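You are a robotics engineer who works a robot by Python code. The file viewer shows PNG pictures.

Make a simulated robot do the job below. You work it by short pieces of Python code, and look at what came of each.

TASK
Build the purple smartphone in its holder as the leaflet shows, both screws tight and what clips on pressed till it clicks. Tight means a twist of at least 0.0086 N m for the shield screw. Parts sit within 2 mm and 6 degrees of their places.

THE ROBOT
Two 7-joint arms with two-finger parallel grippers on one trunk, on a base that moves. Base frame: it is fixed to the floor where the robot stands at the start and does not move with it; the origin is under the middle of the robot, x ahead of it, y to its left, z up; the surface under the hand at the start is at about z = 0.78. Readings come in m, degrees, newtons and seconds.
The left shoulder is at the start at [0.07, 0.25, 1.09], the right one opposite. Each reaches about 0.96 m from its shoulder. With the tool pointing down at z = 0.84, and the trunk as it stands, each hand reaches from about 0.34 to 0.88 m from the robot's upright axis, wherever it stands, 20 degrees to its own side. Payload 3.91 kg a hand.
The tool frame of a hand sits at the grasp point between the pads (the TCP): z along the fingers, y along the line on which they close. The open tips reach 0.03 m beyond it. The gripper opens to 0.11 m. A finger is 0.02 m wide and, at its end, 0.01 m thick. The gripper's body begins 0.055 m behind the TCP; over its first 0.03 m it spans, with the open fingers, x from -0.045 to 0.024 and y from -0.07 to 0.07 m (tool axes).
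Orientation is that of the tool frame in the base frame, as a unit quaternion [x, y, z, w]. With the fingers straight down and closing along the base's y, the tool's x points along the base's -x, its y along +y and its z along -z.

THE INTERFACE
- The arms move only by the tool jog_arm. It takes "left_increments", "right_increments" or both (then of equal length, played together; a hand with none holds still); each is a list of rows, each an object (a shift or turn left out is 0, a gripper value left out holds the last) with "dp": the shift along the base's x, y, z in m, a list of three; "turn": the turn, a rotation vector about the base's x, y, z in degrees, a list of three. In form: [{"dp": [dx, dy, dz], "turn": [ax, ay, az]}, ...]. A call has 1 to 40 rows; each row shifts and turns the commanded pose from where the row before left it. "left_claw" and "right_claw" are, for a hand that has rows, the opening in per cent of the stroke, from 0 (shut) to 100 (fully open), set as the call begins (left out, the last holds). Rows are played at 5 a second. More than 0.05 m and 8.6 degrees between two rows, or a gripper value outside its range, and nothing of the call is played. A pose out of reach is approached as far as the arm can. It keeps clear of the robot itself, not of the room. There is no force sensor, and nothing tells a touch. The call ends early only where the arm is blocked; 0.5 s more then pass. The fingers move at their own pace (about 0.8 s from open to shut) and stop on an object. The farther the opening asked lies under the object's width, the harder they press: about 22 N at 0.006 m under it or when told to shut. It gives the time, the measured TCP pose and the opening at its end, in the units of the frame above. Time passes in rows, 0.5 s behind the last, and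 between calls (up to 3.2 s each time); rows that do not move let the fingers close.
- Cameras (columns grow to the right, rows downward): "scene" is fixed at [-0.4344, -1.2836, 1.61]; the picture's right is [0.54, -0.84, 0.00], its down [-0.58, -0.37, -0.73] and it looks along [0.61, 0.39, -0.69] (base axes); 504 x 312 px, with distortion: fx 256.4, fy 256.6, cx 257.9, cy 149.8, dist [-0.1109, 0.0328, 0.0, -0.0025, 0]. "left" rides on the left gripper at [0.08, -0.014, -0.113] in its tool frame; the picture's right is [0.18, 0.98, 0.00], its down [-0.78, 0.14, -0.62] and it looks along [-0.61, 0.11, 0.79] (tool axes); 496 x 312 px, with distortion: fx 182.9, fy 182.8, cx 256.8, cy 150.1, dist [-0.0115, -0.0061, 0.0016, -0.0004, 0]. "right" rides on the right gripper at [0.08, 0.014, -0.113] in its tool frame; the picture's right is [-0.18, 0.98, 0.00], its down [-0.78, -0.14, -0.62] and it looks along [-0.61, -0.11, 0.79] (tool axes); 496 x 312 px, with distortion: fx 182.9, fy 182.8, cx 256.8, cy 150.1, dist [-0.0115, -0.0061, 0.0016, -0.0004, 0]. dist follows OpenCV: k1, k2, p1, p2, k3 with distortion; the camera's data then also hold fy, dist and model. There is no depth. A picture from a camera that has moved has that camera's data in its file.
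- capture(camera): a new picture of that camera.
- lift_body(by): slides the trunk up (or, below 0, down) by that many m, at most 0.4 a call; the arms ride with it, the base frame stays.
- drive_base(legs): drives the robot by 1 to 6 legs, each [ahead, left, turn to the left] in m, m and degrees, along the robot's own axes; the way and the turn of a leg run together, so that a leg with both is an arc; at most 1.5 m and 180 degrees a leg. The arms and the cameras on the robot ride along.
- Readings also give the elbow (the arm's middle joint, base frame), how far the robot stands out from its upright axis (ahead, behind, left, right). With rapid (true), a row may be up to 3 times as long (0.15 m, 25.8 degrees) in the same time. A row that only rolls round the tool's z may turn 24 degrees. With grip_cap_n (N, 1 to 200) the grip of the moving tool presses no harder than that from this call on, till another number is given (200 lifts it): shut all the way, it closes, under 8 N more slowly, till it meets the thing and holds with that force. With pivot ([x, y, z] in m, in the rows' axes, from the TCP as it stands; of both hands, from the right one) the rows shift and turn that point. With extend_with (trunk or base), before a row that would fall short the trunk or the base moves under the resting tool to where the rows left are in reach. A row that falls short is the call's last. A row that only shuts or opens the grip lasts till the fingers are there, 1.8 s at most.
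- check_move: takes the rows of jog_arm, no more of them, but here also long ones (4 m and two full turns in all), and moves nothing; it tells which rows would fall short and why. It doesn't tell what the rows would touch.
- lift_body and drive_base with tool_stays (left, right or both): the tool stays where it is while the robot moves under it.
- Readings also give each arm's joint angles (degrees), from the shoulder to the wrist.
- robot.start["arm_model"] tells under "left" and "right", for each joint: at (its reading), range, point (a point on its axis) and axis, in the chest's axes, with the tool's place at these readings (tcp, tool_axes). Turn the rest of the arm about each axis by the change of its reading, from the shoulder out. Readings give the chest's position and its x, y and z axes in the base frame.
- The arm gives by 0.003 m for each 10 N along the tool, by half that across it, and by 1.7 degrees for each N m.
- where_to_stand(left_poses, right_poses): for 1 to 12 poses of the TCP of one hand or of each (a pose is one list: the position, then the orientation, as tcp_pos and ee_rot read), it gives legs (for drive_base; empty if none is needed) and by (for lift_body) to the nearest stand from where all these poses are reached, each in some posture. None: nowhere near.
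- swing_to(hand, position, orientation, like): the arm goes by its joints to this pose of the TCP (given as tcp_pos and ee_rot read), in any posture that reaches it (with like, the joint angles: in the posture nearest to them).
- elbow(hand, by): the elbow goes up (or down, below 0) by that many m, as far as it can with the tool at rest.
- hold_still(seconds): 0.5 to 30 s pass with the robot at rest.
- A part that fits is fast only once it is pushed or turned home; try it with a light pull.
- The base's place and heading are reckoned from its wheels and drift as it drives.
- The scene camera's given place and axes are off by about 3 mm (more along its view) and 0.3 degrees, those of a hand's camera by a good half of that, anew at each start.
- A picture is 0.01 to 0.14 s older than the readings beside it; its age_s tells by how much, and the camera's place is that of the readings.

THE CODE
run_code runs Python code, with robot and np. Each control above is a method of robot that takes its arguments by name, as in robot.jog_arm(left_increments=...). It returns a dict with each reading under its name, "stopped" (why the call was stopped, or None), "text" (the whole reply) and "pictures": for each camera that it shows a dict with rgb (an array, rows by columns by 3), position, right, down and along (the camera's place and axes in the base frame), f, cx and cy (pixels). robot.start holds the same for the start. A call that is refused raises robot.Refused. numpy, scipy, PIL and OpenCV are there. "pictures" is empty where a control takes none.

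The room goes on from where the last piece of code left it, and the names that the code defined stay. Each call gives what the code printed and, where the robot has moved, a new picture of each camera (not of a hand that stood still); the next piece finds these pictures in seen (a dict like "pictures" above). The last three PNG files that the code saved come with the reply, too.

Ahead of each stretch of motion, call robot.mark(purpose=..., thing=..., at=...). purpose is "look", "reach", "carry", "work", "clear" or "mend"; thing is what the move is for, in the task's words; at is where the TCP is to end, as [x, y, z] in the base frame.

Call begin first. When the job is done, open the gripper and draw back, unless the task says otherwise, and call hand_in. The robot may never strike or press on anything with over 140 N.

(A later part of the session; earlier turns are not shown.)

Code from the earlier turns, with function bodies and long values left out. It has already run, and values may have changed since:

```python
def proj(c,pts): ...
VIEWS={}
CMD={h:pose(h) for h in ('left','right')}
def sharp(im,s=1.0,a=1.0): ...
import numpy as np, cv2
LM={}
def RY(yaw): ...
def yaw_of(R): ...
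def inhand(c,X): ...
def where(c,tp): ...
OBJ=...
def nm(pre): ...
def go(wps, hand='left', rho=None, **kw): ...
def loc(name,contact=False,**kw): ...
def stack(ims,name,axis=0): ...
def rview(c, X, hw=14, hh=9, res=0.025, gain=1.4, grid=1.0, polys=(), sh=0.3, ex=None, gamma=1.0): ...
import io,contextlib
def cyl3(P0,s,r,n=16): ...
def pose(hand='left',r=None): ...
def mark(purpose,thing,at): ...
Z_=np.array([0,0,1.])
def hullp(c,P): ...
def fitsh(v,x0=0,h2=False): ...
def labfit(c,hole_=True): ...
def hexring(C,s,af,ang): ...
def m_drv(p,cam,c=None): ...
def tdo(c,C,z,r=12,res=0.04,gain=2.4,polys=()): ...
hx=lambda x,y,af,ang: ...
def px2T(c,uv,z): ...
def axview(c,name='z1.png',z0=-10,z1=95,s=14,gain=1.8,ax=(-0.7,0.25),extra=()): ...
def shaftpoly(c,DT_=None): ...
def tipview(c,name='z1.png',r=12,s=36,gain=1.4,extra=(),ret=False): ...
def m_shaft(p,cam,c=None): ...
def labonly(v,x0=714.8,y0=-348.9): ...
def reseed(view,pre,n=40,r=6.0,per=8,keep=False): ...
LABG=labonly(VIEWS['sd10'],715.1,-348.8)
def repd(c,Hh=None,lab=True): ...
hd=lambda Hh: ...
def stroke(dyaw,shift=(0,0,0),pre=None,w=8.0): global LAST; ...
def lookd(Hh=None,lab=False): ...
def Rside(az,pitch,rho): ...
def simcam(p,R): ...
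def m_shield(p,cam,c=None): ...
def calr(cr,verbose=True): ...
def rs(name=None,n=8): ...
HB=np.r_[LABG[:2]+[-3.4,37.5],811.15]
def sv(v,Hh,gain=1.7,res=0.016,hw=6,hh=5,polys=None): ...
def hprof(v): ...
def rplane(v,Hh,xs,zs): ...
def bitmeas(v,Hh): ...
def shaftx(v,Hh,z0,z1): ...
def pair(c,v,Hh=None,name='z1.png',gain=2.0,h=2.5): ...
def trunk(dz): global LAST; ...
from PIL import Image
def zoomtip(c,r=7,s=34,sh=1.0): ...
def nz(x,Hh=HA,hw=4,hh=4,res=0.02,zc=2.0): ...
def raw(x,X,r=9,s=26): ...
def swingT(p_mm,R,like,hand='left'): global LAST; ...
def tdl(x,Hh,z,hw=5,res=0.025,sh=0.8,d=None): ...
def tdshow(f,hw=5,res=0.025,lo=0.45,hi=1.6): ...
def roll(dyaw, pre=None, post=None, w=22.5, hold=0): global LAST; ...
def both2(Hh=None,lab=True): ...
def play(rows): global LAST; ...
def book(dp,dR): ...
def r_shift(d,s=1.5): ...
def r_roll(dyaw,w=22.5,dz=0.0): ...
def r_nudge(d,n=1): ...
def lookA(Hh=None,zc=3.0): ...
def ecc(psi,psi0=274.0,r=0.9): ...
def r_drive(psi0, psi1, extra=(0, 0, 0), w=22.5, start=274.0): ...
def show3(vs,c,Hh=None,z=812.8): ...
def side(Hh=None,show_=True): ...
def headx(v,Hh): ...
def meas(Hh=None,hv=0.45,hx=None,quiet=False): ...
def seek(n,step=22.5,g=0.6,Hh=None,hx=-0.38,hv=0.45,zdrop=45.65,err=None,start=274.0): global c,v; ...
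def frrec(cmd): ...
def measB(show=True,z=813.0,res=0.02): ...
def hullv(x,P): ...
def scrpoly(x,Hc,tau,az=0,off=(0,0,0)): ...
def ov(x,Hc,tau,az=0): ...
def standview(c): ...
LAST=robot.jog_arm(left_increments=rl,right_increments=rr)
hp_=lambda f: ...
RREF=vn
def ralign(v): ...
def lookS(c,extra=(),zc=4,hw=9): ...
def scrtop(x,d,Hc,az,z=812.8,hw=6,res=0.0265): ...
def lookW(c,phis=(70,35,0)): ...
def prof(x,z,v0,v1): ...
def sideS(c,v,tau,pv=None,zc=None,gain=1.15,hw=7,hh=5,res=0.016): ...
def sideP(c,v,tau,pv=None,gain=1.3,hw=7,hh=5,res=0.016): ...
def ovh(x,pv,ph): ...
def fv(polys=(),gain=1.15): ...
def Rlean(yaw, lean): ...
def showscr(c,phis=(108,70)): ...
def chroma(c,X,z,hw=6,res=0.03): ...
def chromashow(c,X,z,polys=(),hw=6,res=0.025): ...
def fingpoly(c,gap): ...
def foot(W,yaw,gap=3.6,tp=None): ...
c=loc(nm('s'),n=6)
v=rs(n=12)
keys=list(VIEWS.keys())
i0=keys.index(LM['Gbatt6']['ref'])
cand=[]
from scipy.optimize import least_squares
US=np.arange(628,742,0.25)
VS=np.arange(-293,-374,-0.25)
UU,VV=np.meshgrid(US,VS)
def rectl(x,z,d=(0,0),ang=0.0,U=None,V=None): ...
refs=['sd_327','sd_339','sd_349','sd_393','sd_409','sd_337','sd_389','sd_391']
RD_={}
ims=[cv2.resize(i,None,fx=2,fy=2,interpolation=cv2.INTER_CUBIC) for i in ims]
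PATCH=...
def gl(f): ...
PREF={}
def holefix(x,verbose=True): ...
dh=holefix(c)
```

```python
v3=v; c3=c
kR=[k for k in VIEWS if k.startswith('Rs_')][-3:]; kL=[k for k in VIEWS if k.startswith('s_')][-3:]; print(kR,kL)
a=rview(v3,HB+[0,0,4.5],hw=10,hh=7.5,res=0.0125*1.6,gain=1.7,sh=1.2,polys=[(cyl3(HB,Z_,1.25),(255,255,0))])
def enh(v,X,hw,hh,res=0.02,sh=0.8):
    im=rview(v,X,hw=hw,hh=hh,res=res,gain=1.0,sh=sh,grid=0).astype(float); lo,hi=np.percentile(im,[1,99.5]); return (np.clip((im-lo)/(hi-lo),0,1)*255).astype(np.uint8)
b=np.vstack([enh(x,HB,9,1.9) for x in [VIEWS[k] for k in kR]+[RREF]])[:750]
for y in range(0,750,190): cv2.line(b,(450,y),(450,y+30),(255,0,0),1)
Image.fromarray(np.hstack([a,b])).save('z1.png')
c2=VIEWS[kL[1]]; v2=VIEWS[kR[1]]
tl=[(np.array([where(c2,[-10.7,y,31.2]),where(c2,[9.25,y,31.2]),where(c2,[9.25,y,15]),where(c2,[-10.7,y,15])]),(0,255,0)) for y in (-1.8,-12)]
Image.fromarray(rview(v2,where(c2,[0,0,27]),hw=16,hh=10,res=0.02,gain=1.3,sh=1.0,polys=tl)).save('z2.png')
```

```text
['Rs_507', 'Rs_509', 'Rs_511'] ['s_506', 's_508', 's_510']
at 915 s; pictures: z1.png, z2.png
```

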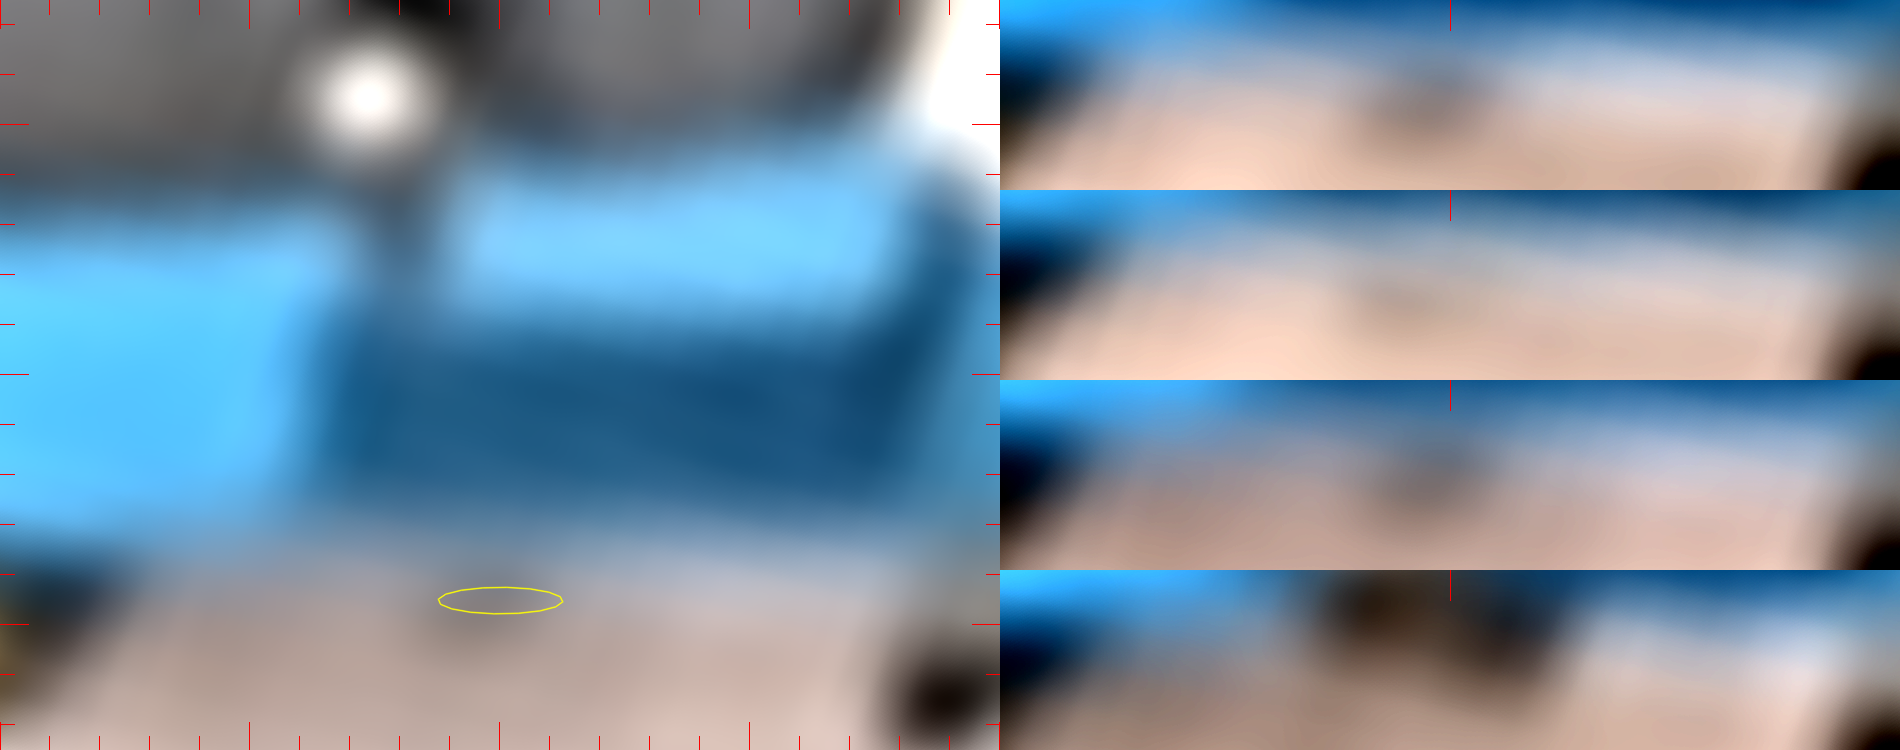

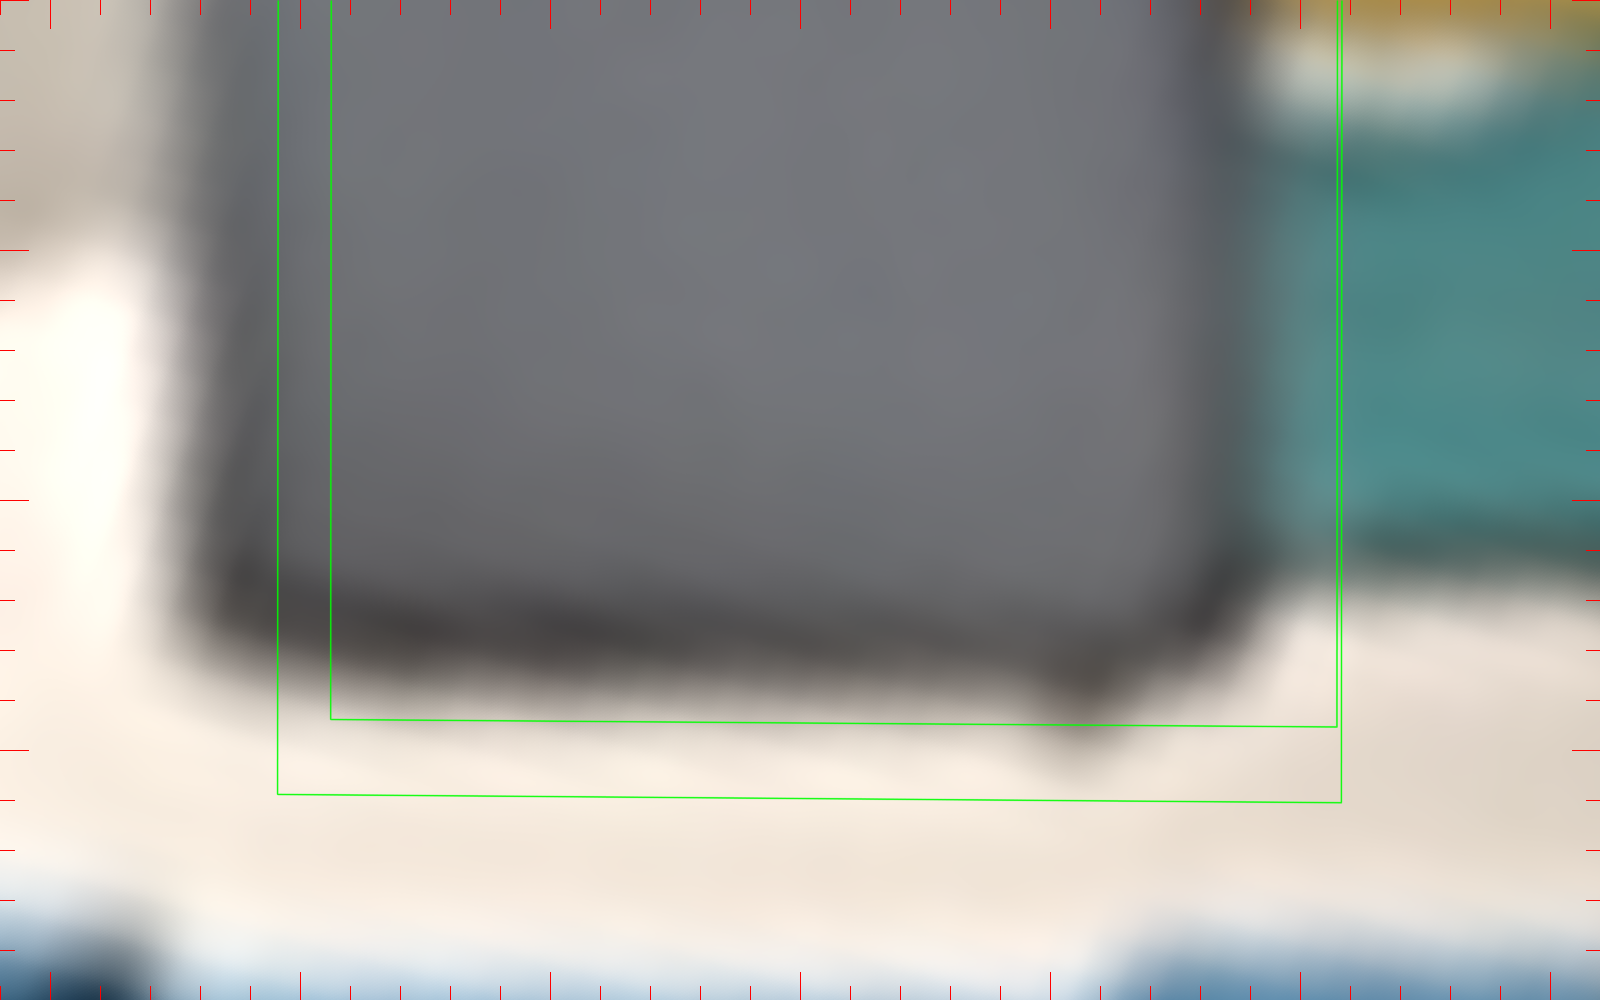

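```python
TIPB=np.array([-7.1,0.25,33.5]); BV=[]
def lookB(contact=False,zc=2.2):
    global c,v
    with contextlib.redirect_stdout(io.StringIO()): c=loc(nm('s'),n=6,contact=contact); dh=holefix(c)
    c['d']=dh; t=where(c,TIPB)-HB-np.r_[dh,0]; Rh=RY(yaw_of(c['R'])); tt=Rh.T@t; pr,Rr=pose('left')
    print('tip-hole: x %.2f y %.2f  height %.2f (reading %.2f)  off'%(tt[0],tt[1],t[2],(pr*1e3+Rr@TIPB)[2]-HB[2]),c['off'].round(2),'dh',dh.round(2),'gap',c['gap'],'img x %.2f'%(t[0]*0.994+t[1]*0.106-0.5),'tilt',np.degrees(c['R'][:2,2]).round(2))
    v=rs(n=12); t_,q_=ralign(v); BV.append((c,v,tt,t))
    X=HB+[-0.5,-0.05,zc-0.2]; ims=[rview(x[1],X,hw=6,hh=5,res=0.0135,gain=1.6,sh=1.2,polys=[(cyl3(HB+[-0.5,-0.05,-0.2],Z_,1.25),(255,255,0))]) for x in BV[-2:]]
    stack(ims,'z1.png',axis=1); return np.array([tt[0],tt[1],t[2]])
def mvB(*steps,v=0.002,**kw):
    p0,R0=CMD['left']; Rh=RY(yaw_of(R0)); go([(p0+(Rh@[s[0],s[1],0]+Z_*s[2])*1e-3,None,v) for s in steps],quiet=True,**kw)
mvB((-1.2,0.4,-2.0),(-1.2,0.4,-3.8))
e=lookB()
```

```text
tip-hole: x 0.38 y 0.51  height 2.10 (reading 3.46)  off [ 0.15 -0.3   0.19] dh [-0.11 -0.16] gap 0.0036 img x -0.29 tilt [-0.02  0.05]
at 916 s; pictures: scene, z1.png
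```

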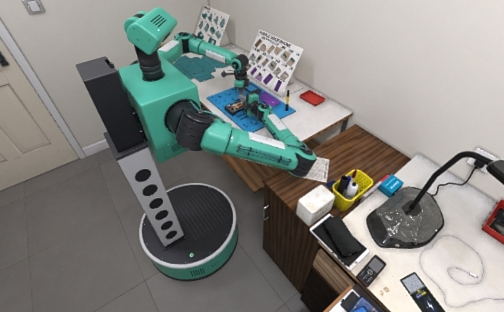

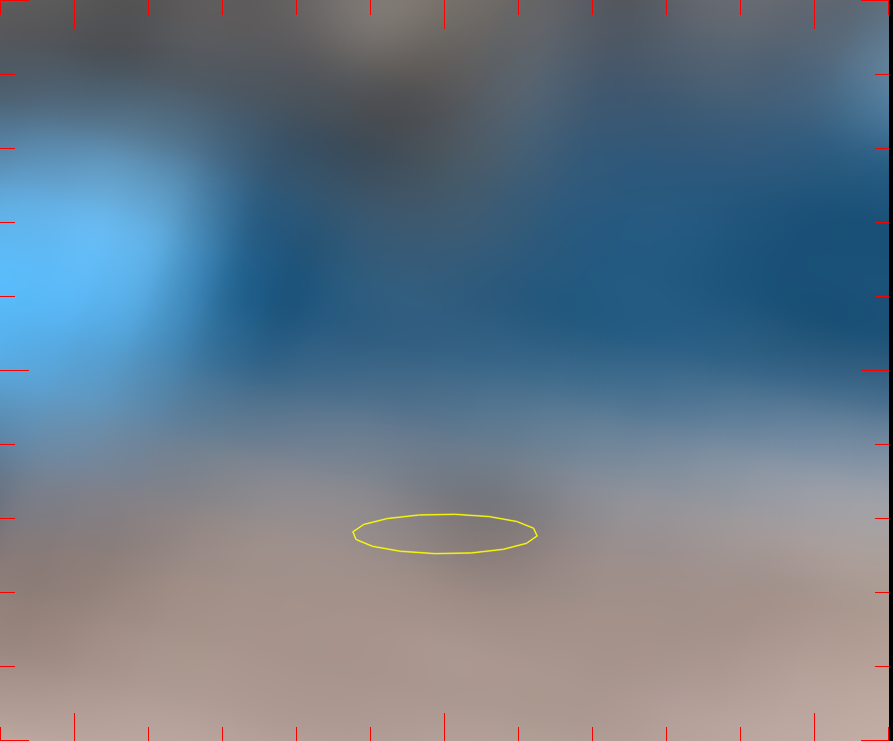

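```python
def rraw(v,X,hw,hh,res,sh=0.6):
    X=np.array(X,float); d=X-v['position']*1e3; d[2]=0; d/=np.linalg.norm(d); ex=np.array([d[1],-d[0],0])
    a=np.arange(-hw,hw,res)+res/2; b=np.arange(hh,-hh,-res)-res/2; A,B=np.meshgrid(a,b)
    uv=proj(v,((X+A[...,None]*ex+B[...,None]*[0,0,1]).reshape(-1,3))*1e-3).reshape(*A.shape,2).astype(np.float32)
    return cv2.remap(sharp(v['f32'],1,sh).astype(np.float32),uv[...,0],uv[...,1],cv2.INTER_LANCZOS4)
HR=HB+[-0.5,-0.05,-0.2]; BG=VIEWS['Rs_507']
def showB(v,zc=2.5,hw=5,hh=5,res=0.016):
    X=HR+[0,0,zc]; f_=rraw(v,X,hw,hh,res); g=rraw(BG,X,hw,hh,res); n=f_.shape[0]
    a=np.clip(f_*1.7,0,255); r=f_[...,0]/(f_[...,2]+1); b=np.repeat(np.clip((r-0.25)/0.9,0,1)[...,None]*255,3,2)
    d=np.clip(128+(f_-g)*3.0,0,255); out=[]
    for im in (a,b,d):
        im=im.astype(np.uint8).copy()
        for k in range(-4,5):
            x=int((k+hw)/res); cv2.line(im,(x,0),(x,12 if k else 30),(255,0,0),1); cv2.line(im,(x,n),(x,n-(12 if k else 30)),(255,0,0),1)
        for k in range(-2,8):
            y=int((hh+zc-k)/res); cv2.line(im,(0,y),(12 if k%5 else 30,y),(255,0,0),1)
        cv2.ellipse(im,(int(hw/res),int((hh+zc)/res)),(int(1.25/res),int(0.27/res)),0,0,360,(255,255,0),1); out.append(im)
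    return np.hstack(out)
stack([showB(v3,zc=4.5),showB(v)],'z1.png',axis=0)
```

```text
at 916 s; pictures: z1.png
```

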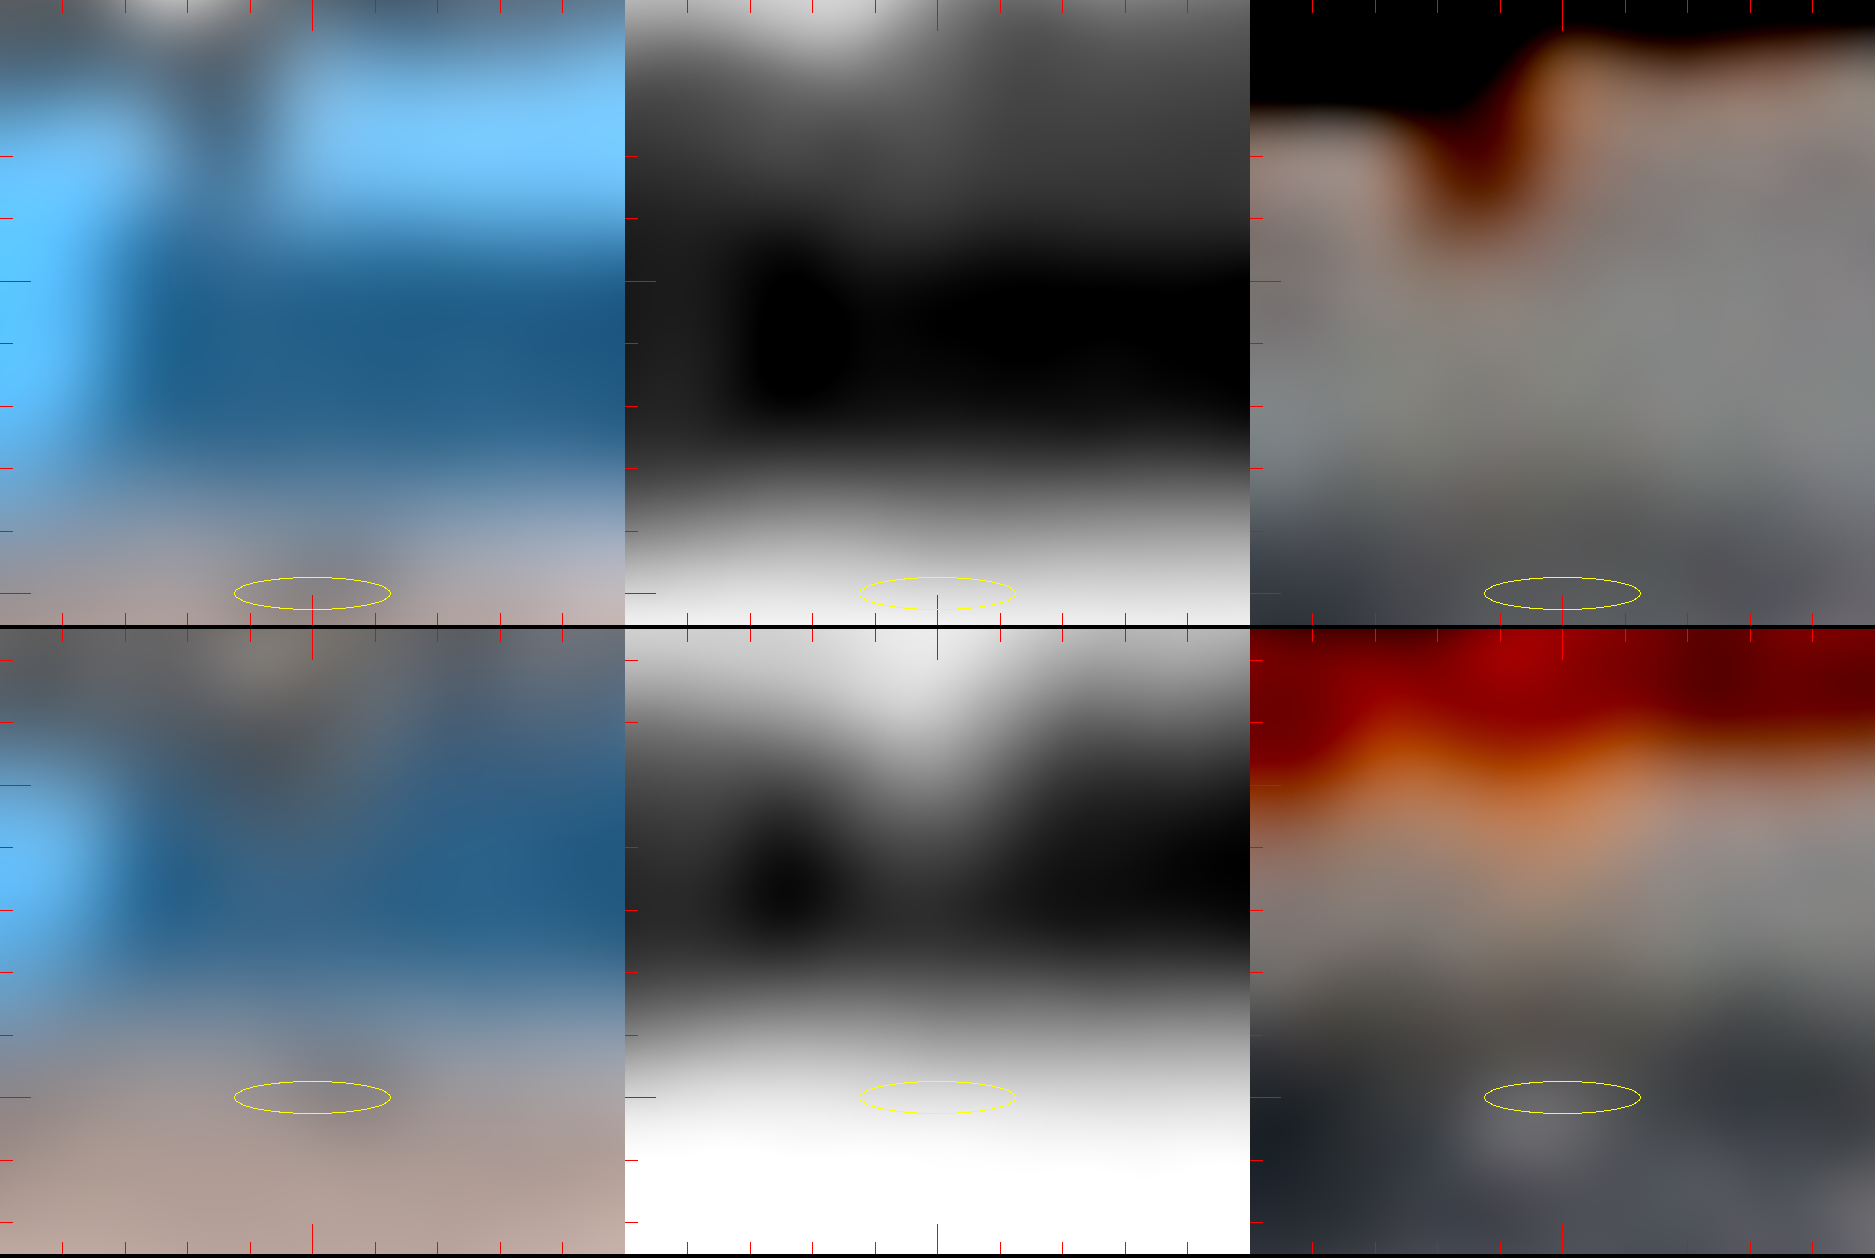

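```python
def lookB(contact=False,zc=2.0):
    global c,v
    with contextlib.redirect_stdout(io.StringIO()): c=loc(nm('s'),n=6,contact=contact); dh=holefix(c)
    c['d']=dh; t=where(c,TIPB)-HB-np.r_[dh,0]; Rh=RY(yaw_of(c['R'])); tt=Rh.T@t; pr,Rr=pose('left')
    print('tip-hole: x %.2f y %.2f  height %.2f (reading %.2f)  off'%(tt[0],tt[1],t[2],(pr*1e3+Rr@TIPB)[2]-HB[2]),c['off'].round(2),'dh',dh.round(2),'gap',c['gap'],'img x %.2f'%(t[0]*0.994+t[1]*0.106),'tilt',np.degrees(c['R'][:2,2]).round(2))
    v=rs(n=16); t_,q_=ralign(v); BV.append((c,v,tt,t))
    stack([showB(x[1],zc=zc) for x in BV[-2:]],'z1.png',axis=0); return np.array([tt[0],tt[1],t[2]])
mvB((-0.4,-0.25,-2.0))
e=lookB()
```

```text
tip-hole: x -0.04 y 0.83  height 0.10 (reading 1.26)  off [0.67 0.26 0.19] dh [ 0.03 -0.06] gap 0.0036 img x 0.71 tilt [-0.04  0.07]
at 917 s; pictures: scene, z1.png
```

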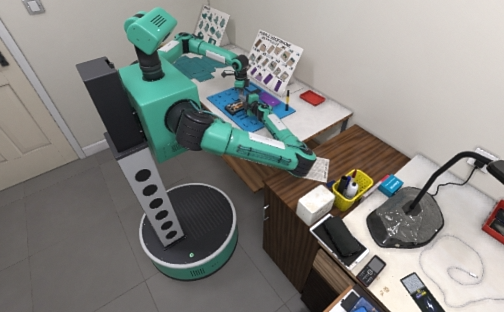

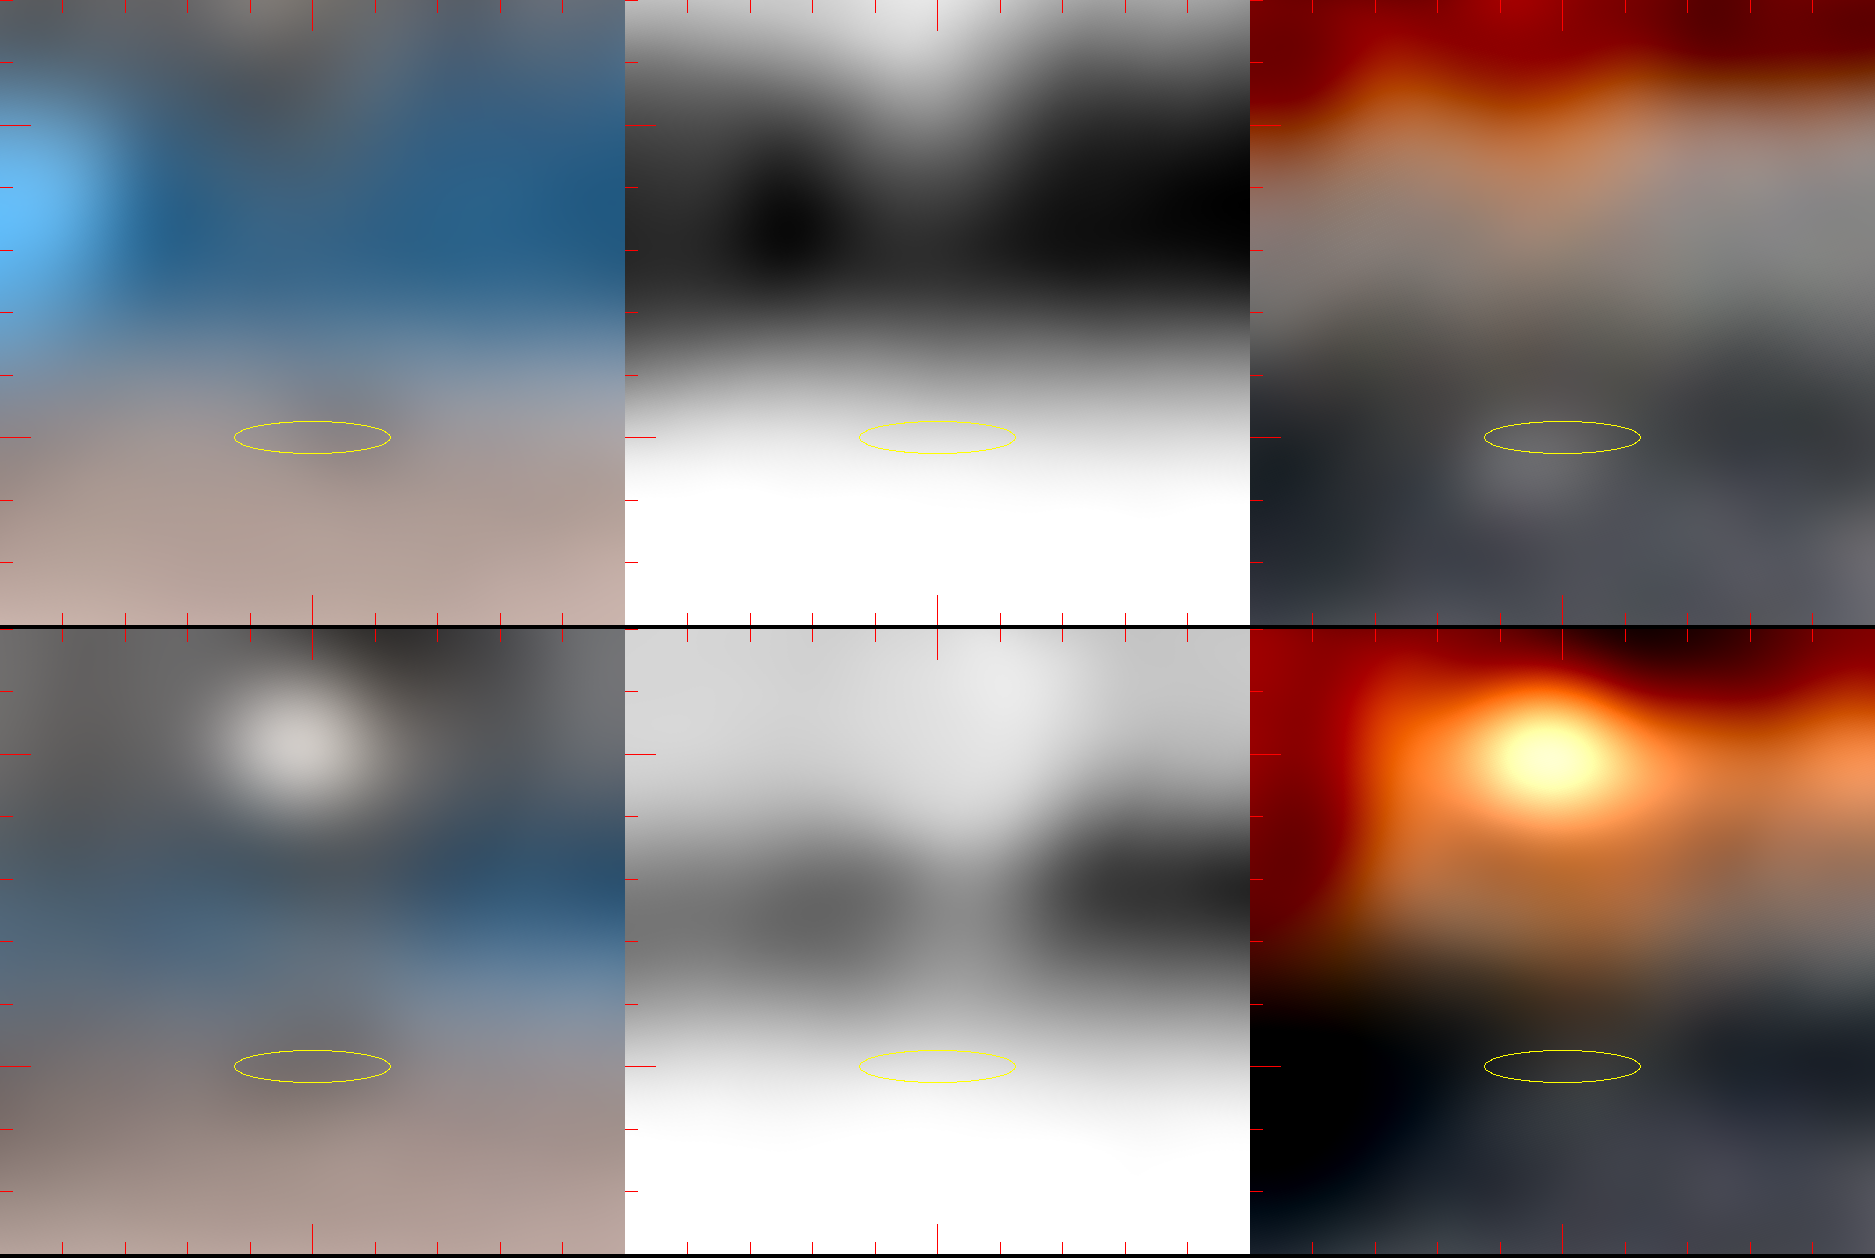

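```python
mvB((-0.1,-0.55,0))
e=lookB()
```

```text
tip-hole: x 0.14 y 0.51  height 0.07 (reading 1.26)  off [0.4  0.43 0.15] dh [-0.06 -0.13] gap 0.0036 img x 0.35 tilt [-0.02  0.07]
at 917 s; pictures: scene, z1.png
```

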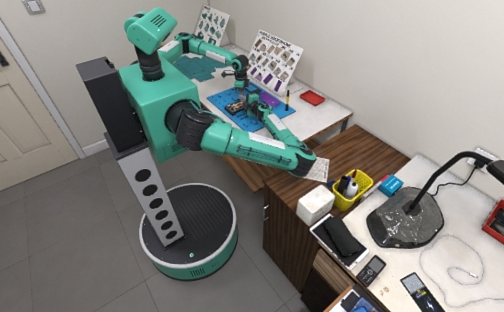

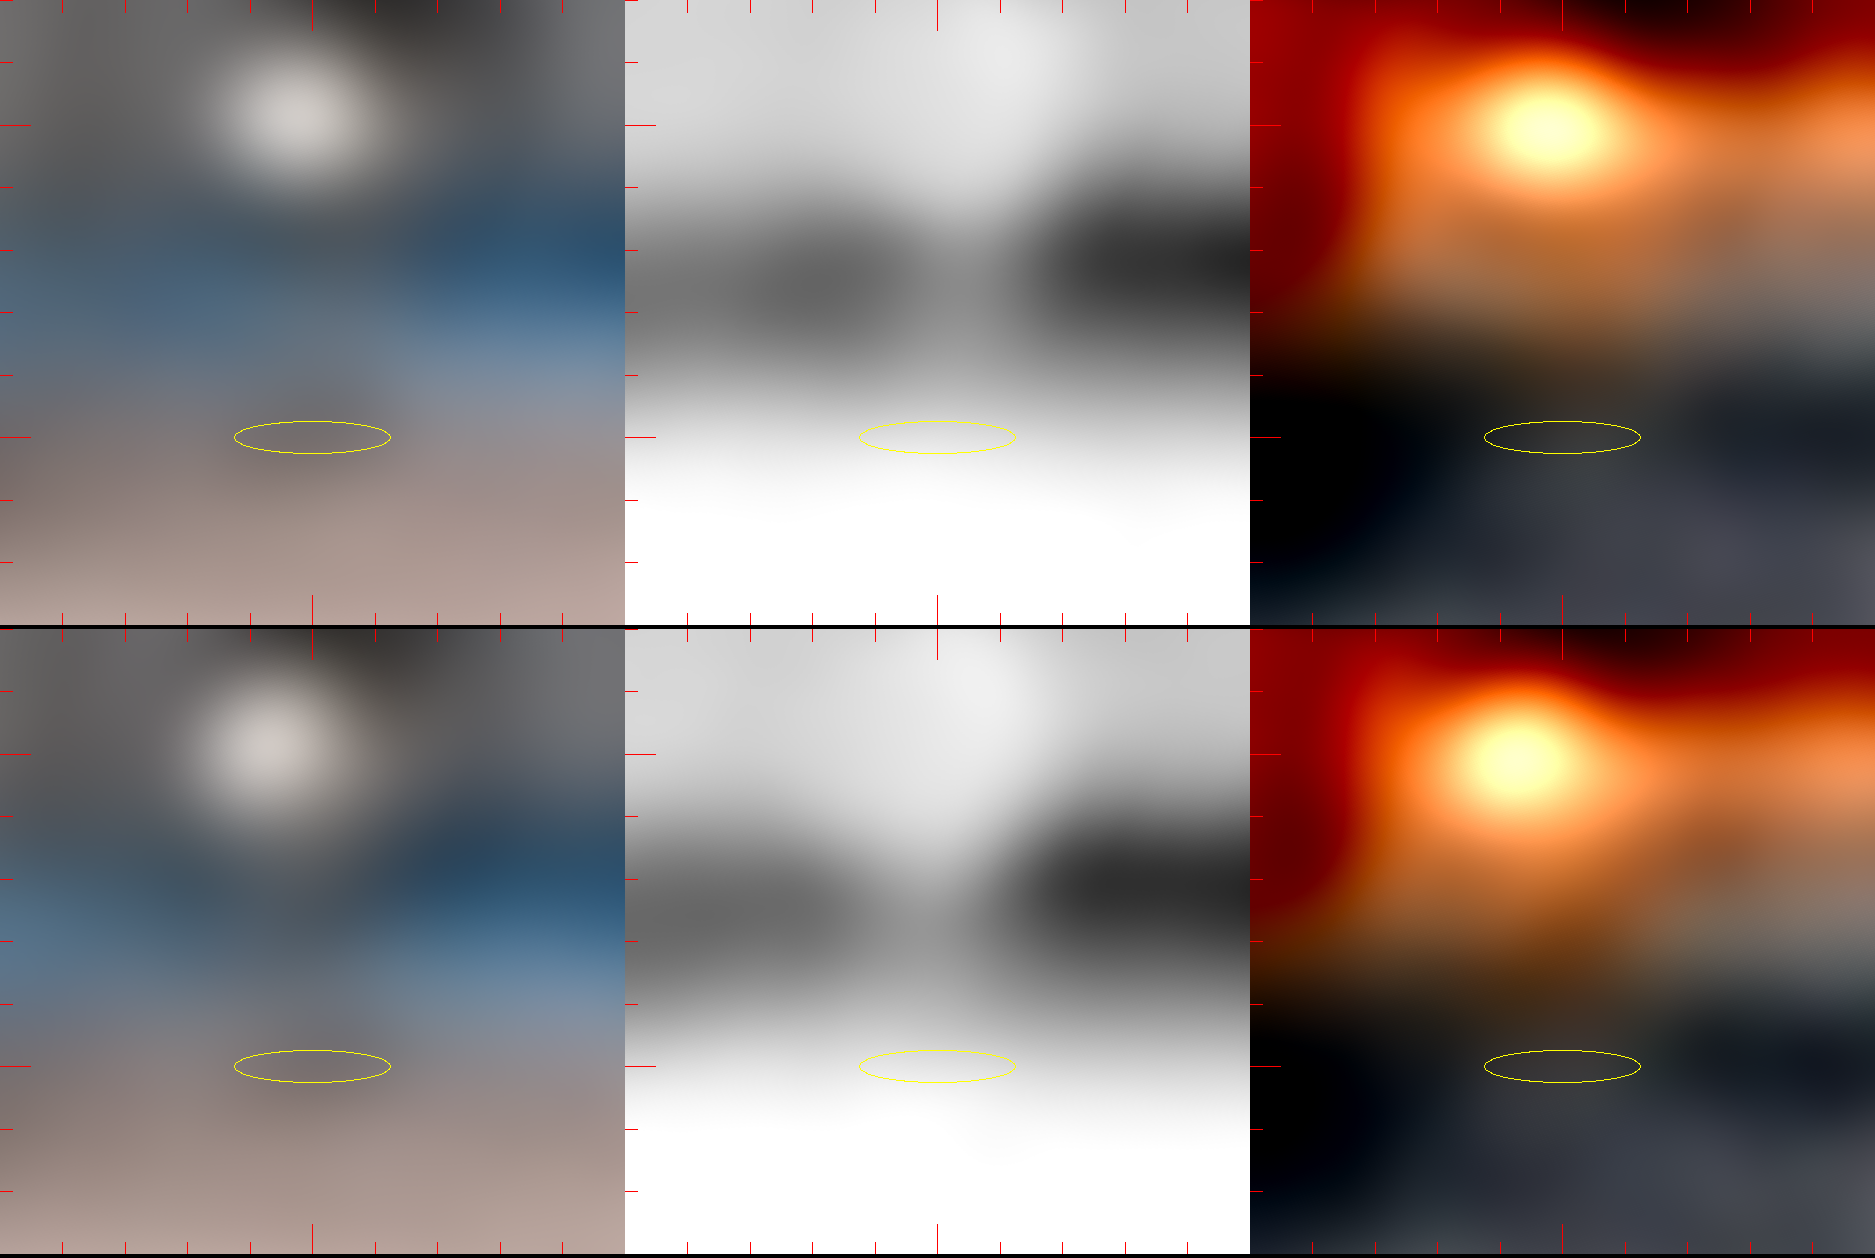

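```python
TIPB=np.array([-6.55,0.15,32.6])
mvB((-0.5,-0.45,-0.2),(-0.5,-0.45,-0.6))
e=lookB()
```

```text
tip-hole: x 0.48 y 0.37  height -0.84 (reading -0.06)  off [ 0.18  1.36 -1.19] dh [-0.23  0.32] gap 0.0041 img x 0.04 tilt [0.03 0.09]
at 918 s; pictures: scene, z1.png
```

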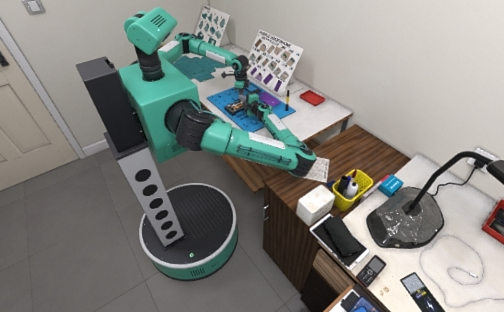

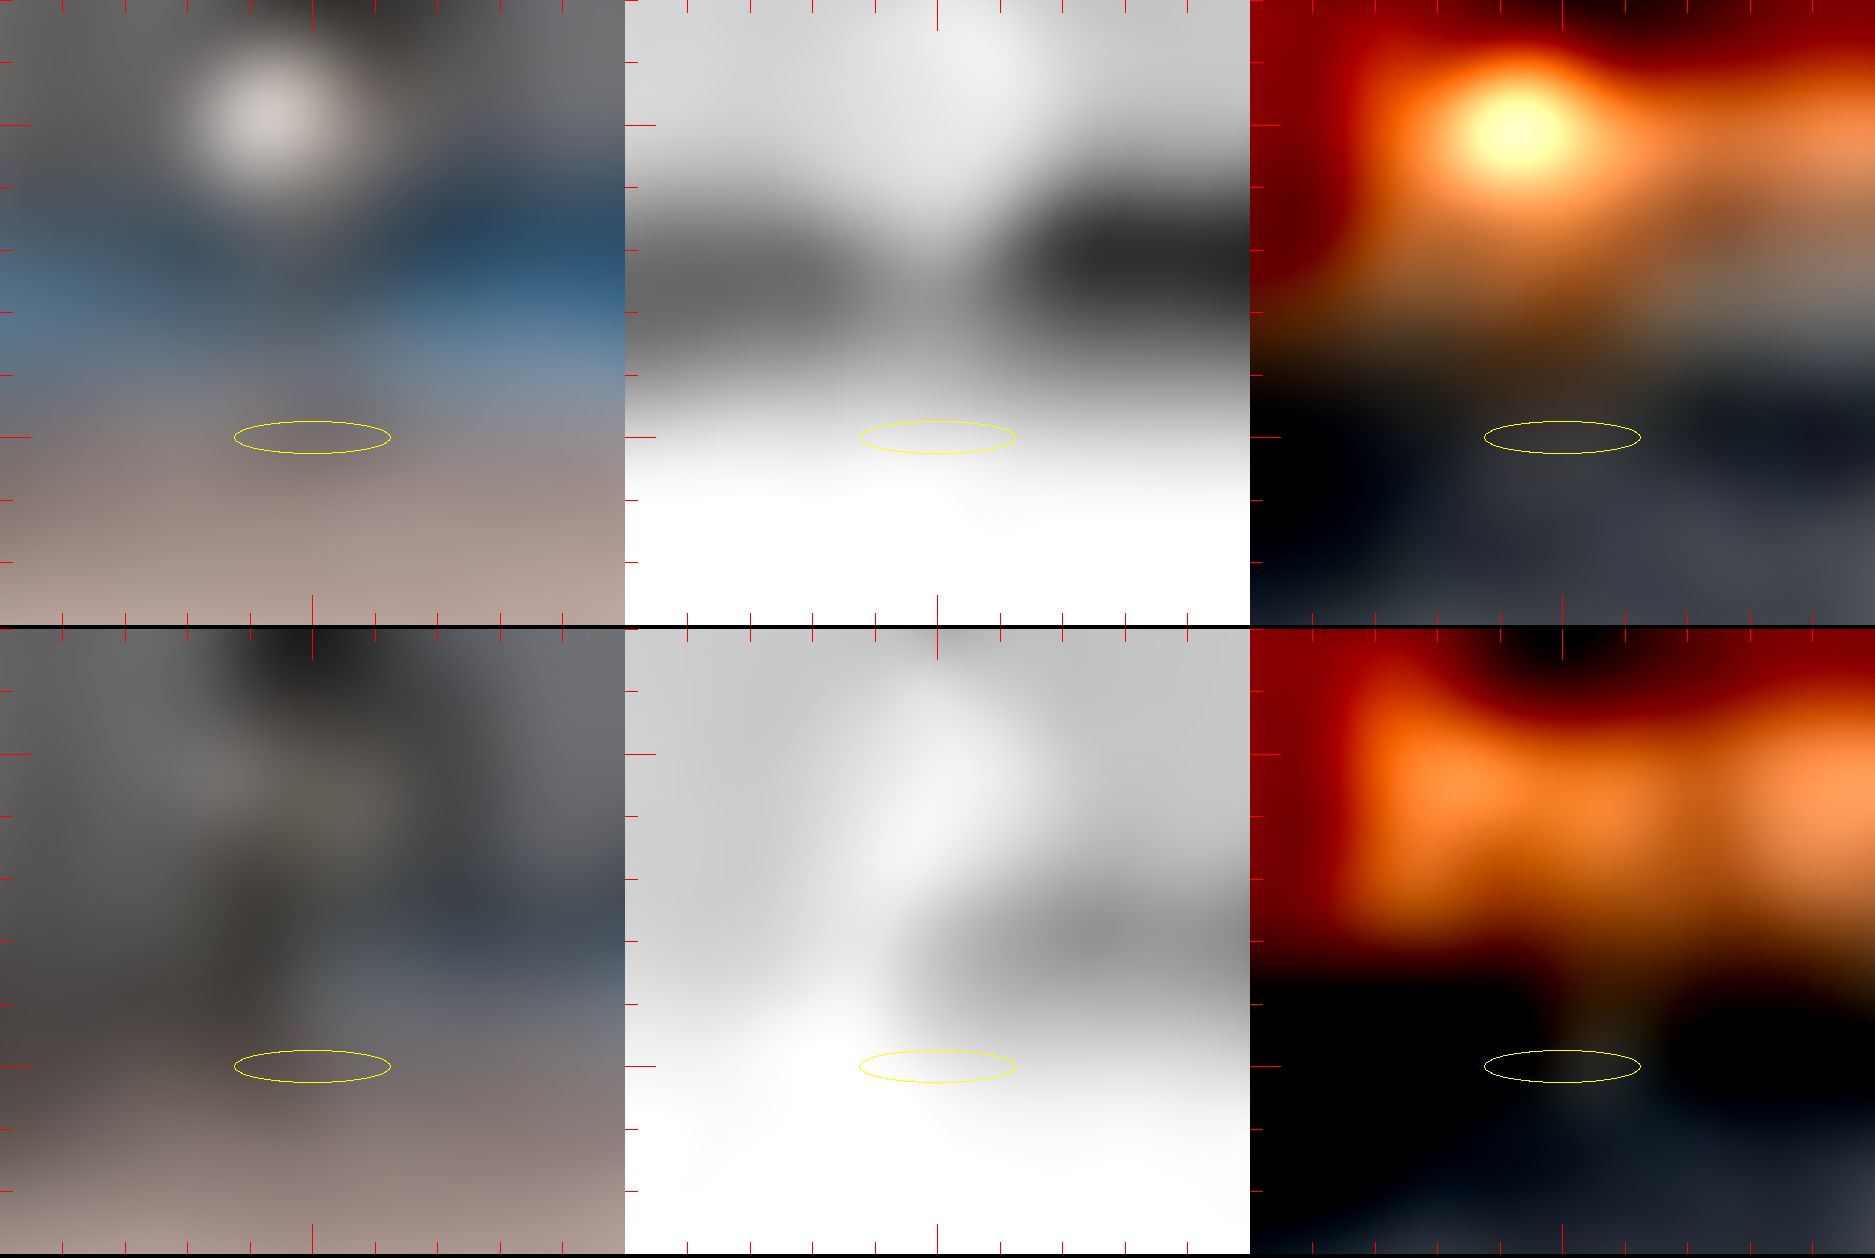

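```python
ims=[]
for cc,vv,_,t in BV[-2:]:
    f_=rraw(vv,HR+[0,0,3],9,7,0.02,sh=1.5); lo,hi=20,110; im=(np.clip((f_-lo)/(hi-lo),0,1)*255).astype(np.uint8).copy()
    cv2.ellipse(im,(450,500),(62,14),0,0,360,(255,255,0),1); ims.append(im)
stack(ims,'z1.png',axis=1)
uv=proj(v,HR*1e-3).ravel().round().astype(int); print(uv)
ims=[cv2.resize(np.clip((x[1]['f32'][uv[1]-10:uv[1]+11,uv[0]-13:uv[0]+6]-15)*2.6,0,255).astype(np.uint8),None,fx=36,fy=36,interpolation=cv2.INTER_NEAREST) for x in BV[-2:]]
stack([np.rot90(i,-1).copy() for i in ims],'z2.png',axis=1)
for x in BV[-3:]: print(x[0]['q'],(x[0]['tcp']*1e3).round(1),(x[0]['p']*1e3).round(2))
print(LAST['chest position'])
```

```text
[301  34]
[  90.    40.3  -96.8  110.1  -92.5   83.6 -158.7] [ 707.9 -304.9  845.9] [ 707.69 -305.6   844.76]
[  90.    40.3  -96.8  110.2  -92.5   83.6 -158.6] [ 707.4 -305.1  845.9] [ 707.23 -305.74  844.73]
[  89.8   40.2  -96.9  110.2  -92.8   83.5 -158.4] [ 706.3 -306.3  843.7] [ 707.14 -305.48  842.91]
[0.0192, -0.4978, 1.0811]
at 918 s; pictures: z1.png, z2.png
```

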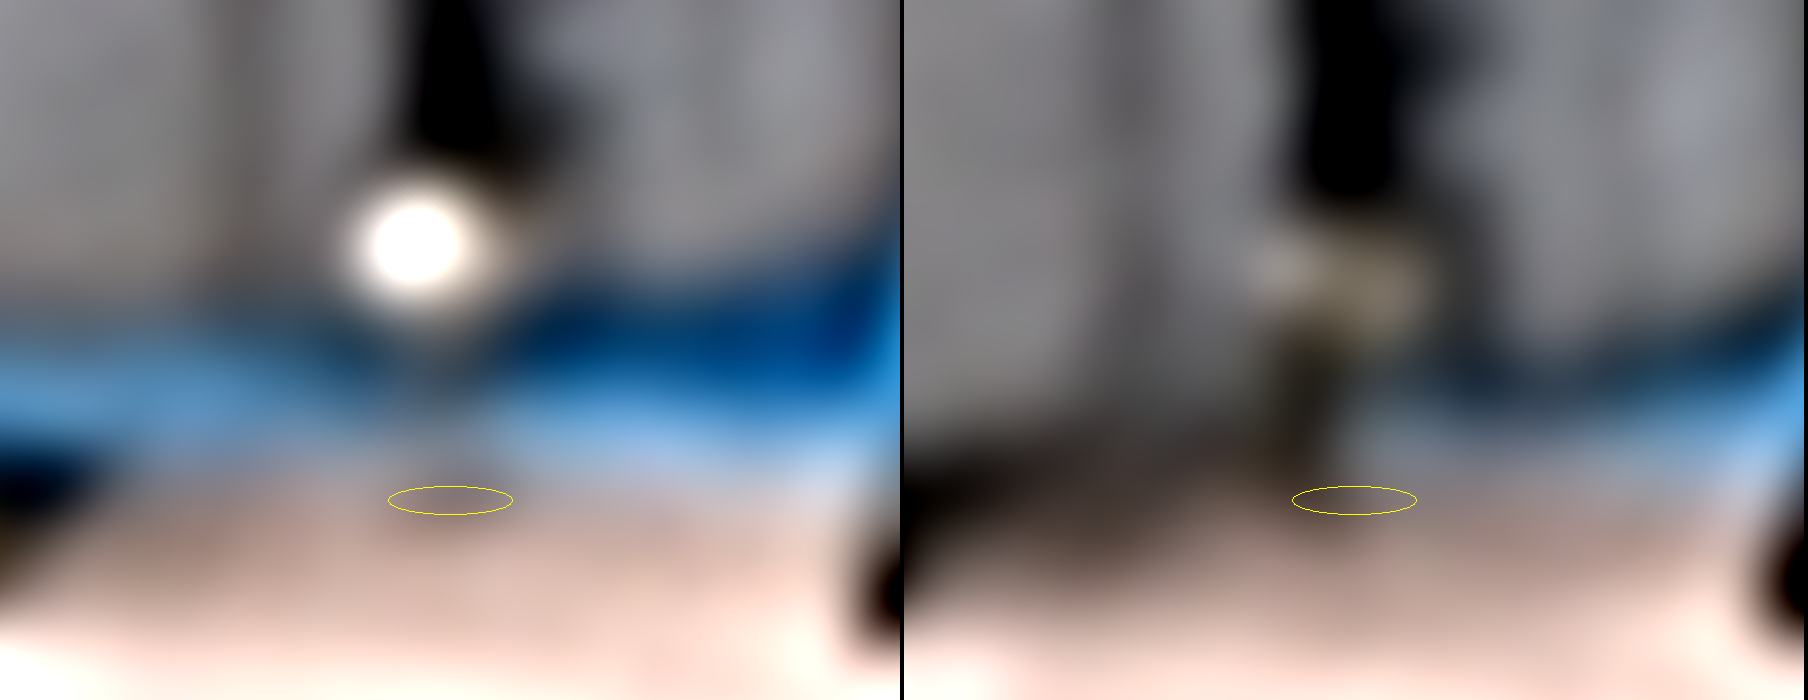

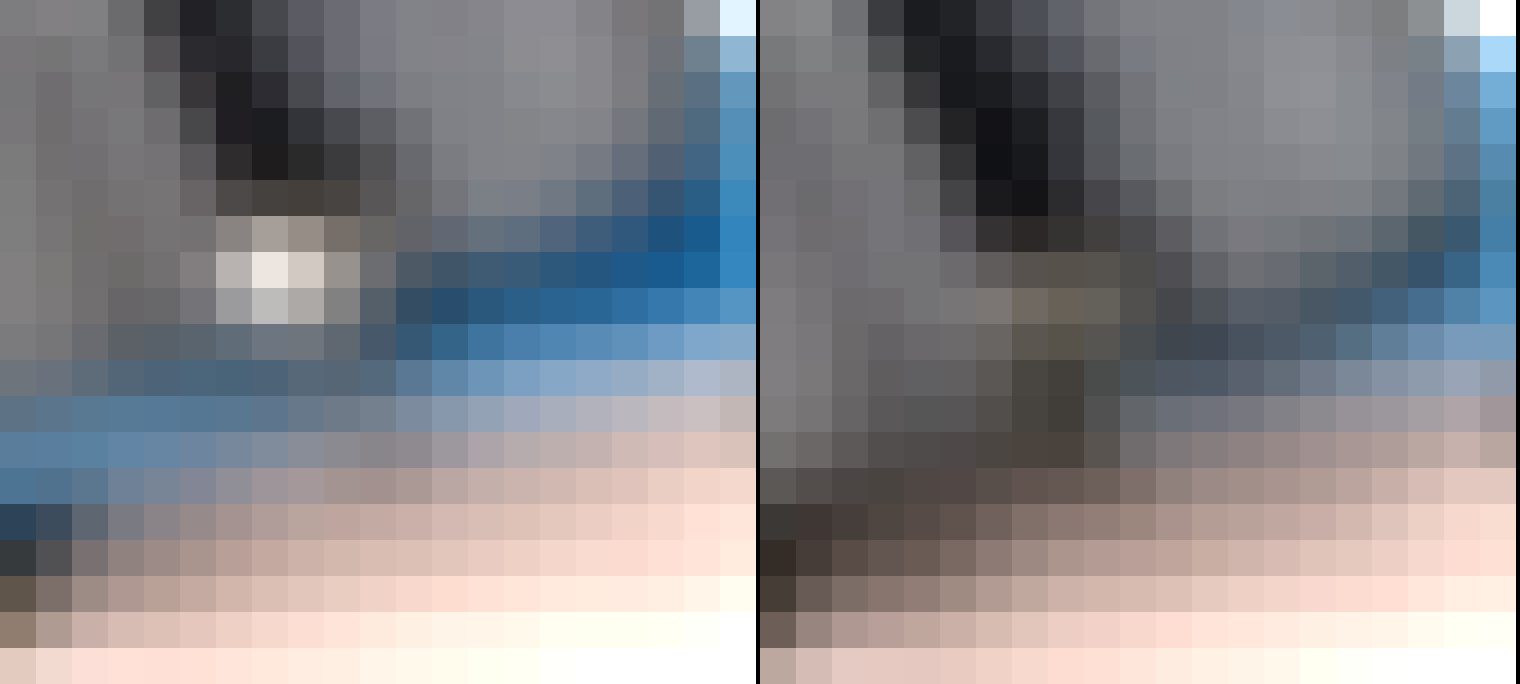

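```python
PH_=np.array([-8.0,0.25,29.4]); PV=PH_.copy()
p0,R0=CMD['left']; h0=p0*1e3+R0@PH_
hs=[(h0+[0,0,4],-49.8,0.004),(np.array([714,-318,850.]),-30,0.012),(np.array([718,-345,872.]),-8,0.02),(np.array([721,-412,873.]),6,0.025)]
wps=[((h-RY(y_)@PH_)*1e-3,RY(y_),v_) for h,y_,v_ in hs]
mark('look','screw B',wps[-1][0])
go(wps,check=True)
go(wps,rho=None)
c=loc(nm('s'),n=6); v=rs(n=12); t_,q_=ralign(v); print(t_,q_); cS,vS=c,v
stack([sideP(c,v,33,hw=7,hh=6,res=0.016,gain=1.1)],'z1.png',axis=0)
Image.fromarray(np.clip(v['f32']*1.2,0,255).astype(np.uint8)).resize((1488,936),Image.BICUBIC).save('z2.png')
```

```text
10 every row is in reach
t=920.5 p [ 0.7131 -0.415   0.9032] err mm [ 0.  -1.9  0.8] deg [ 0.11  0.02 -0.09] gap 0.0037 q [94.7, 25.1, -93.2, 102.7, -86.3, 87.8, -95.5]
pose [ 712.95 -415.09  901.91] sd [0.2  0.2  0.26] n 44 rms px 0.41 d_read [ 0.09  0.03 -1.75  0.05  0.04  0.03] bad [('Aphone2', [0.8, 0.3]), ('Bphone1', [-0.0, -0.8]), ('Dphone6', [0.1, 0.8]), ('Gphone3', [-0.8, -1.4]), ('Gbatt6', [0.3, 1.1]), ('Gbatt8', [-1.1, 0.5])]
  act-cmd [-0.12 -2.01 -0.49] deg [ 0.08  0.11 -0.03] yaw 5.97 tool z [-0.0019  0.0014 -1.    ] TIP [ 712.89 -415.05  871.91]
  off-mean [-0.01 -0.66 -1.68]
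[-0.18424269 -0.07965291] 0.98599
at 920 s; pictures: scene, left, z1.png, z2.png
```

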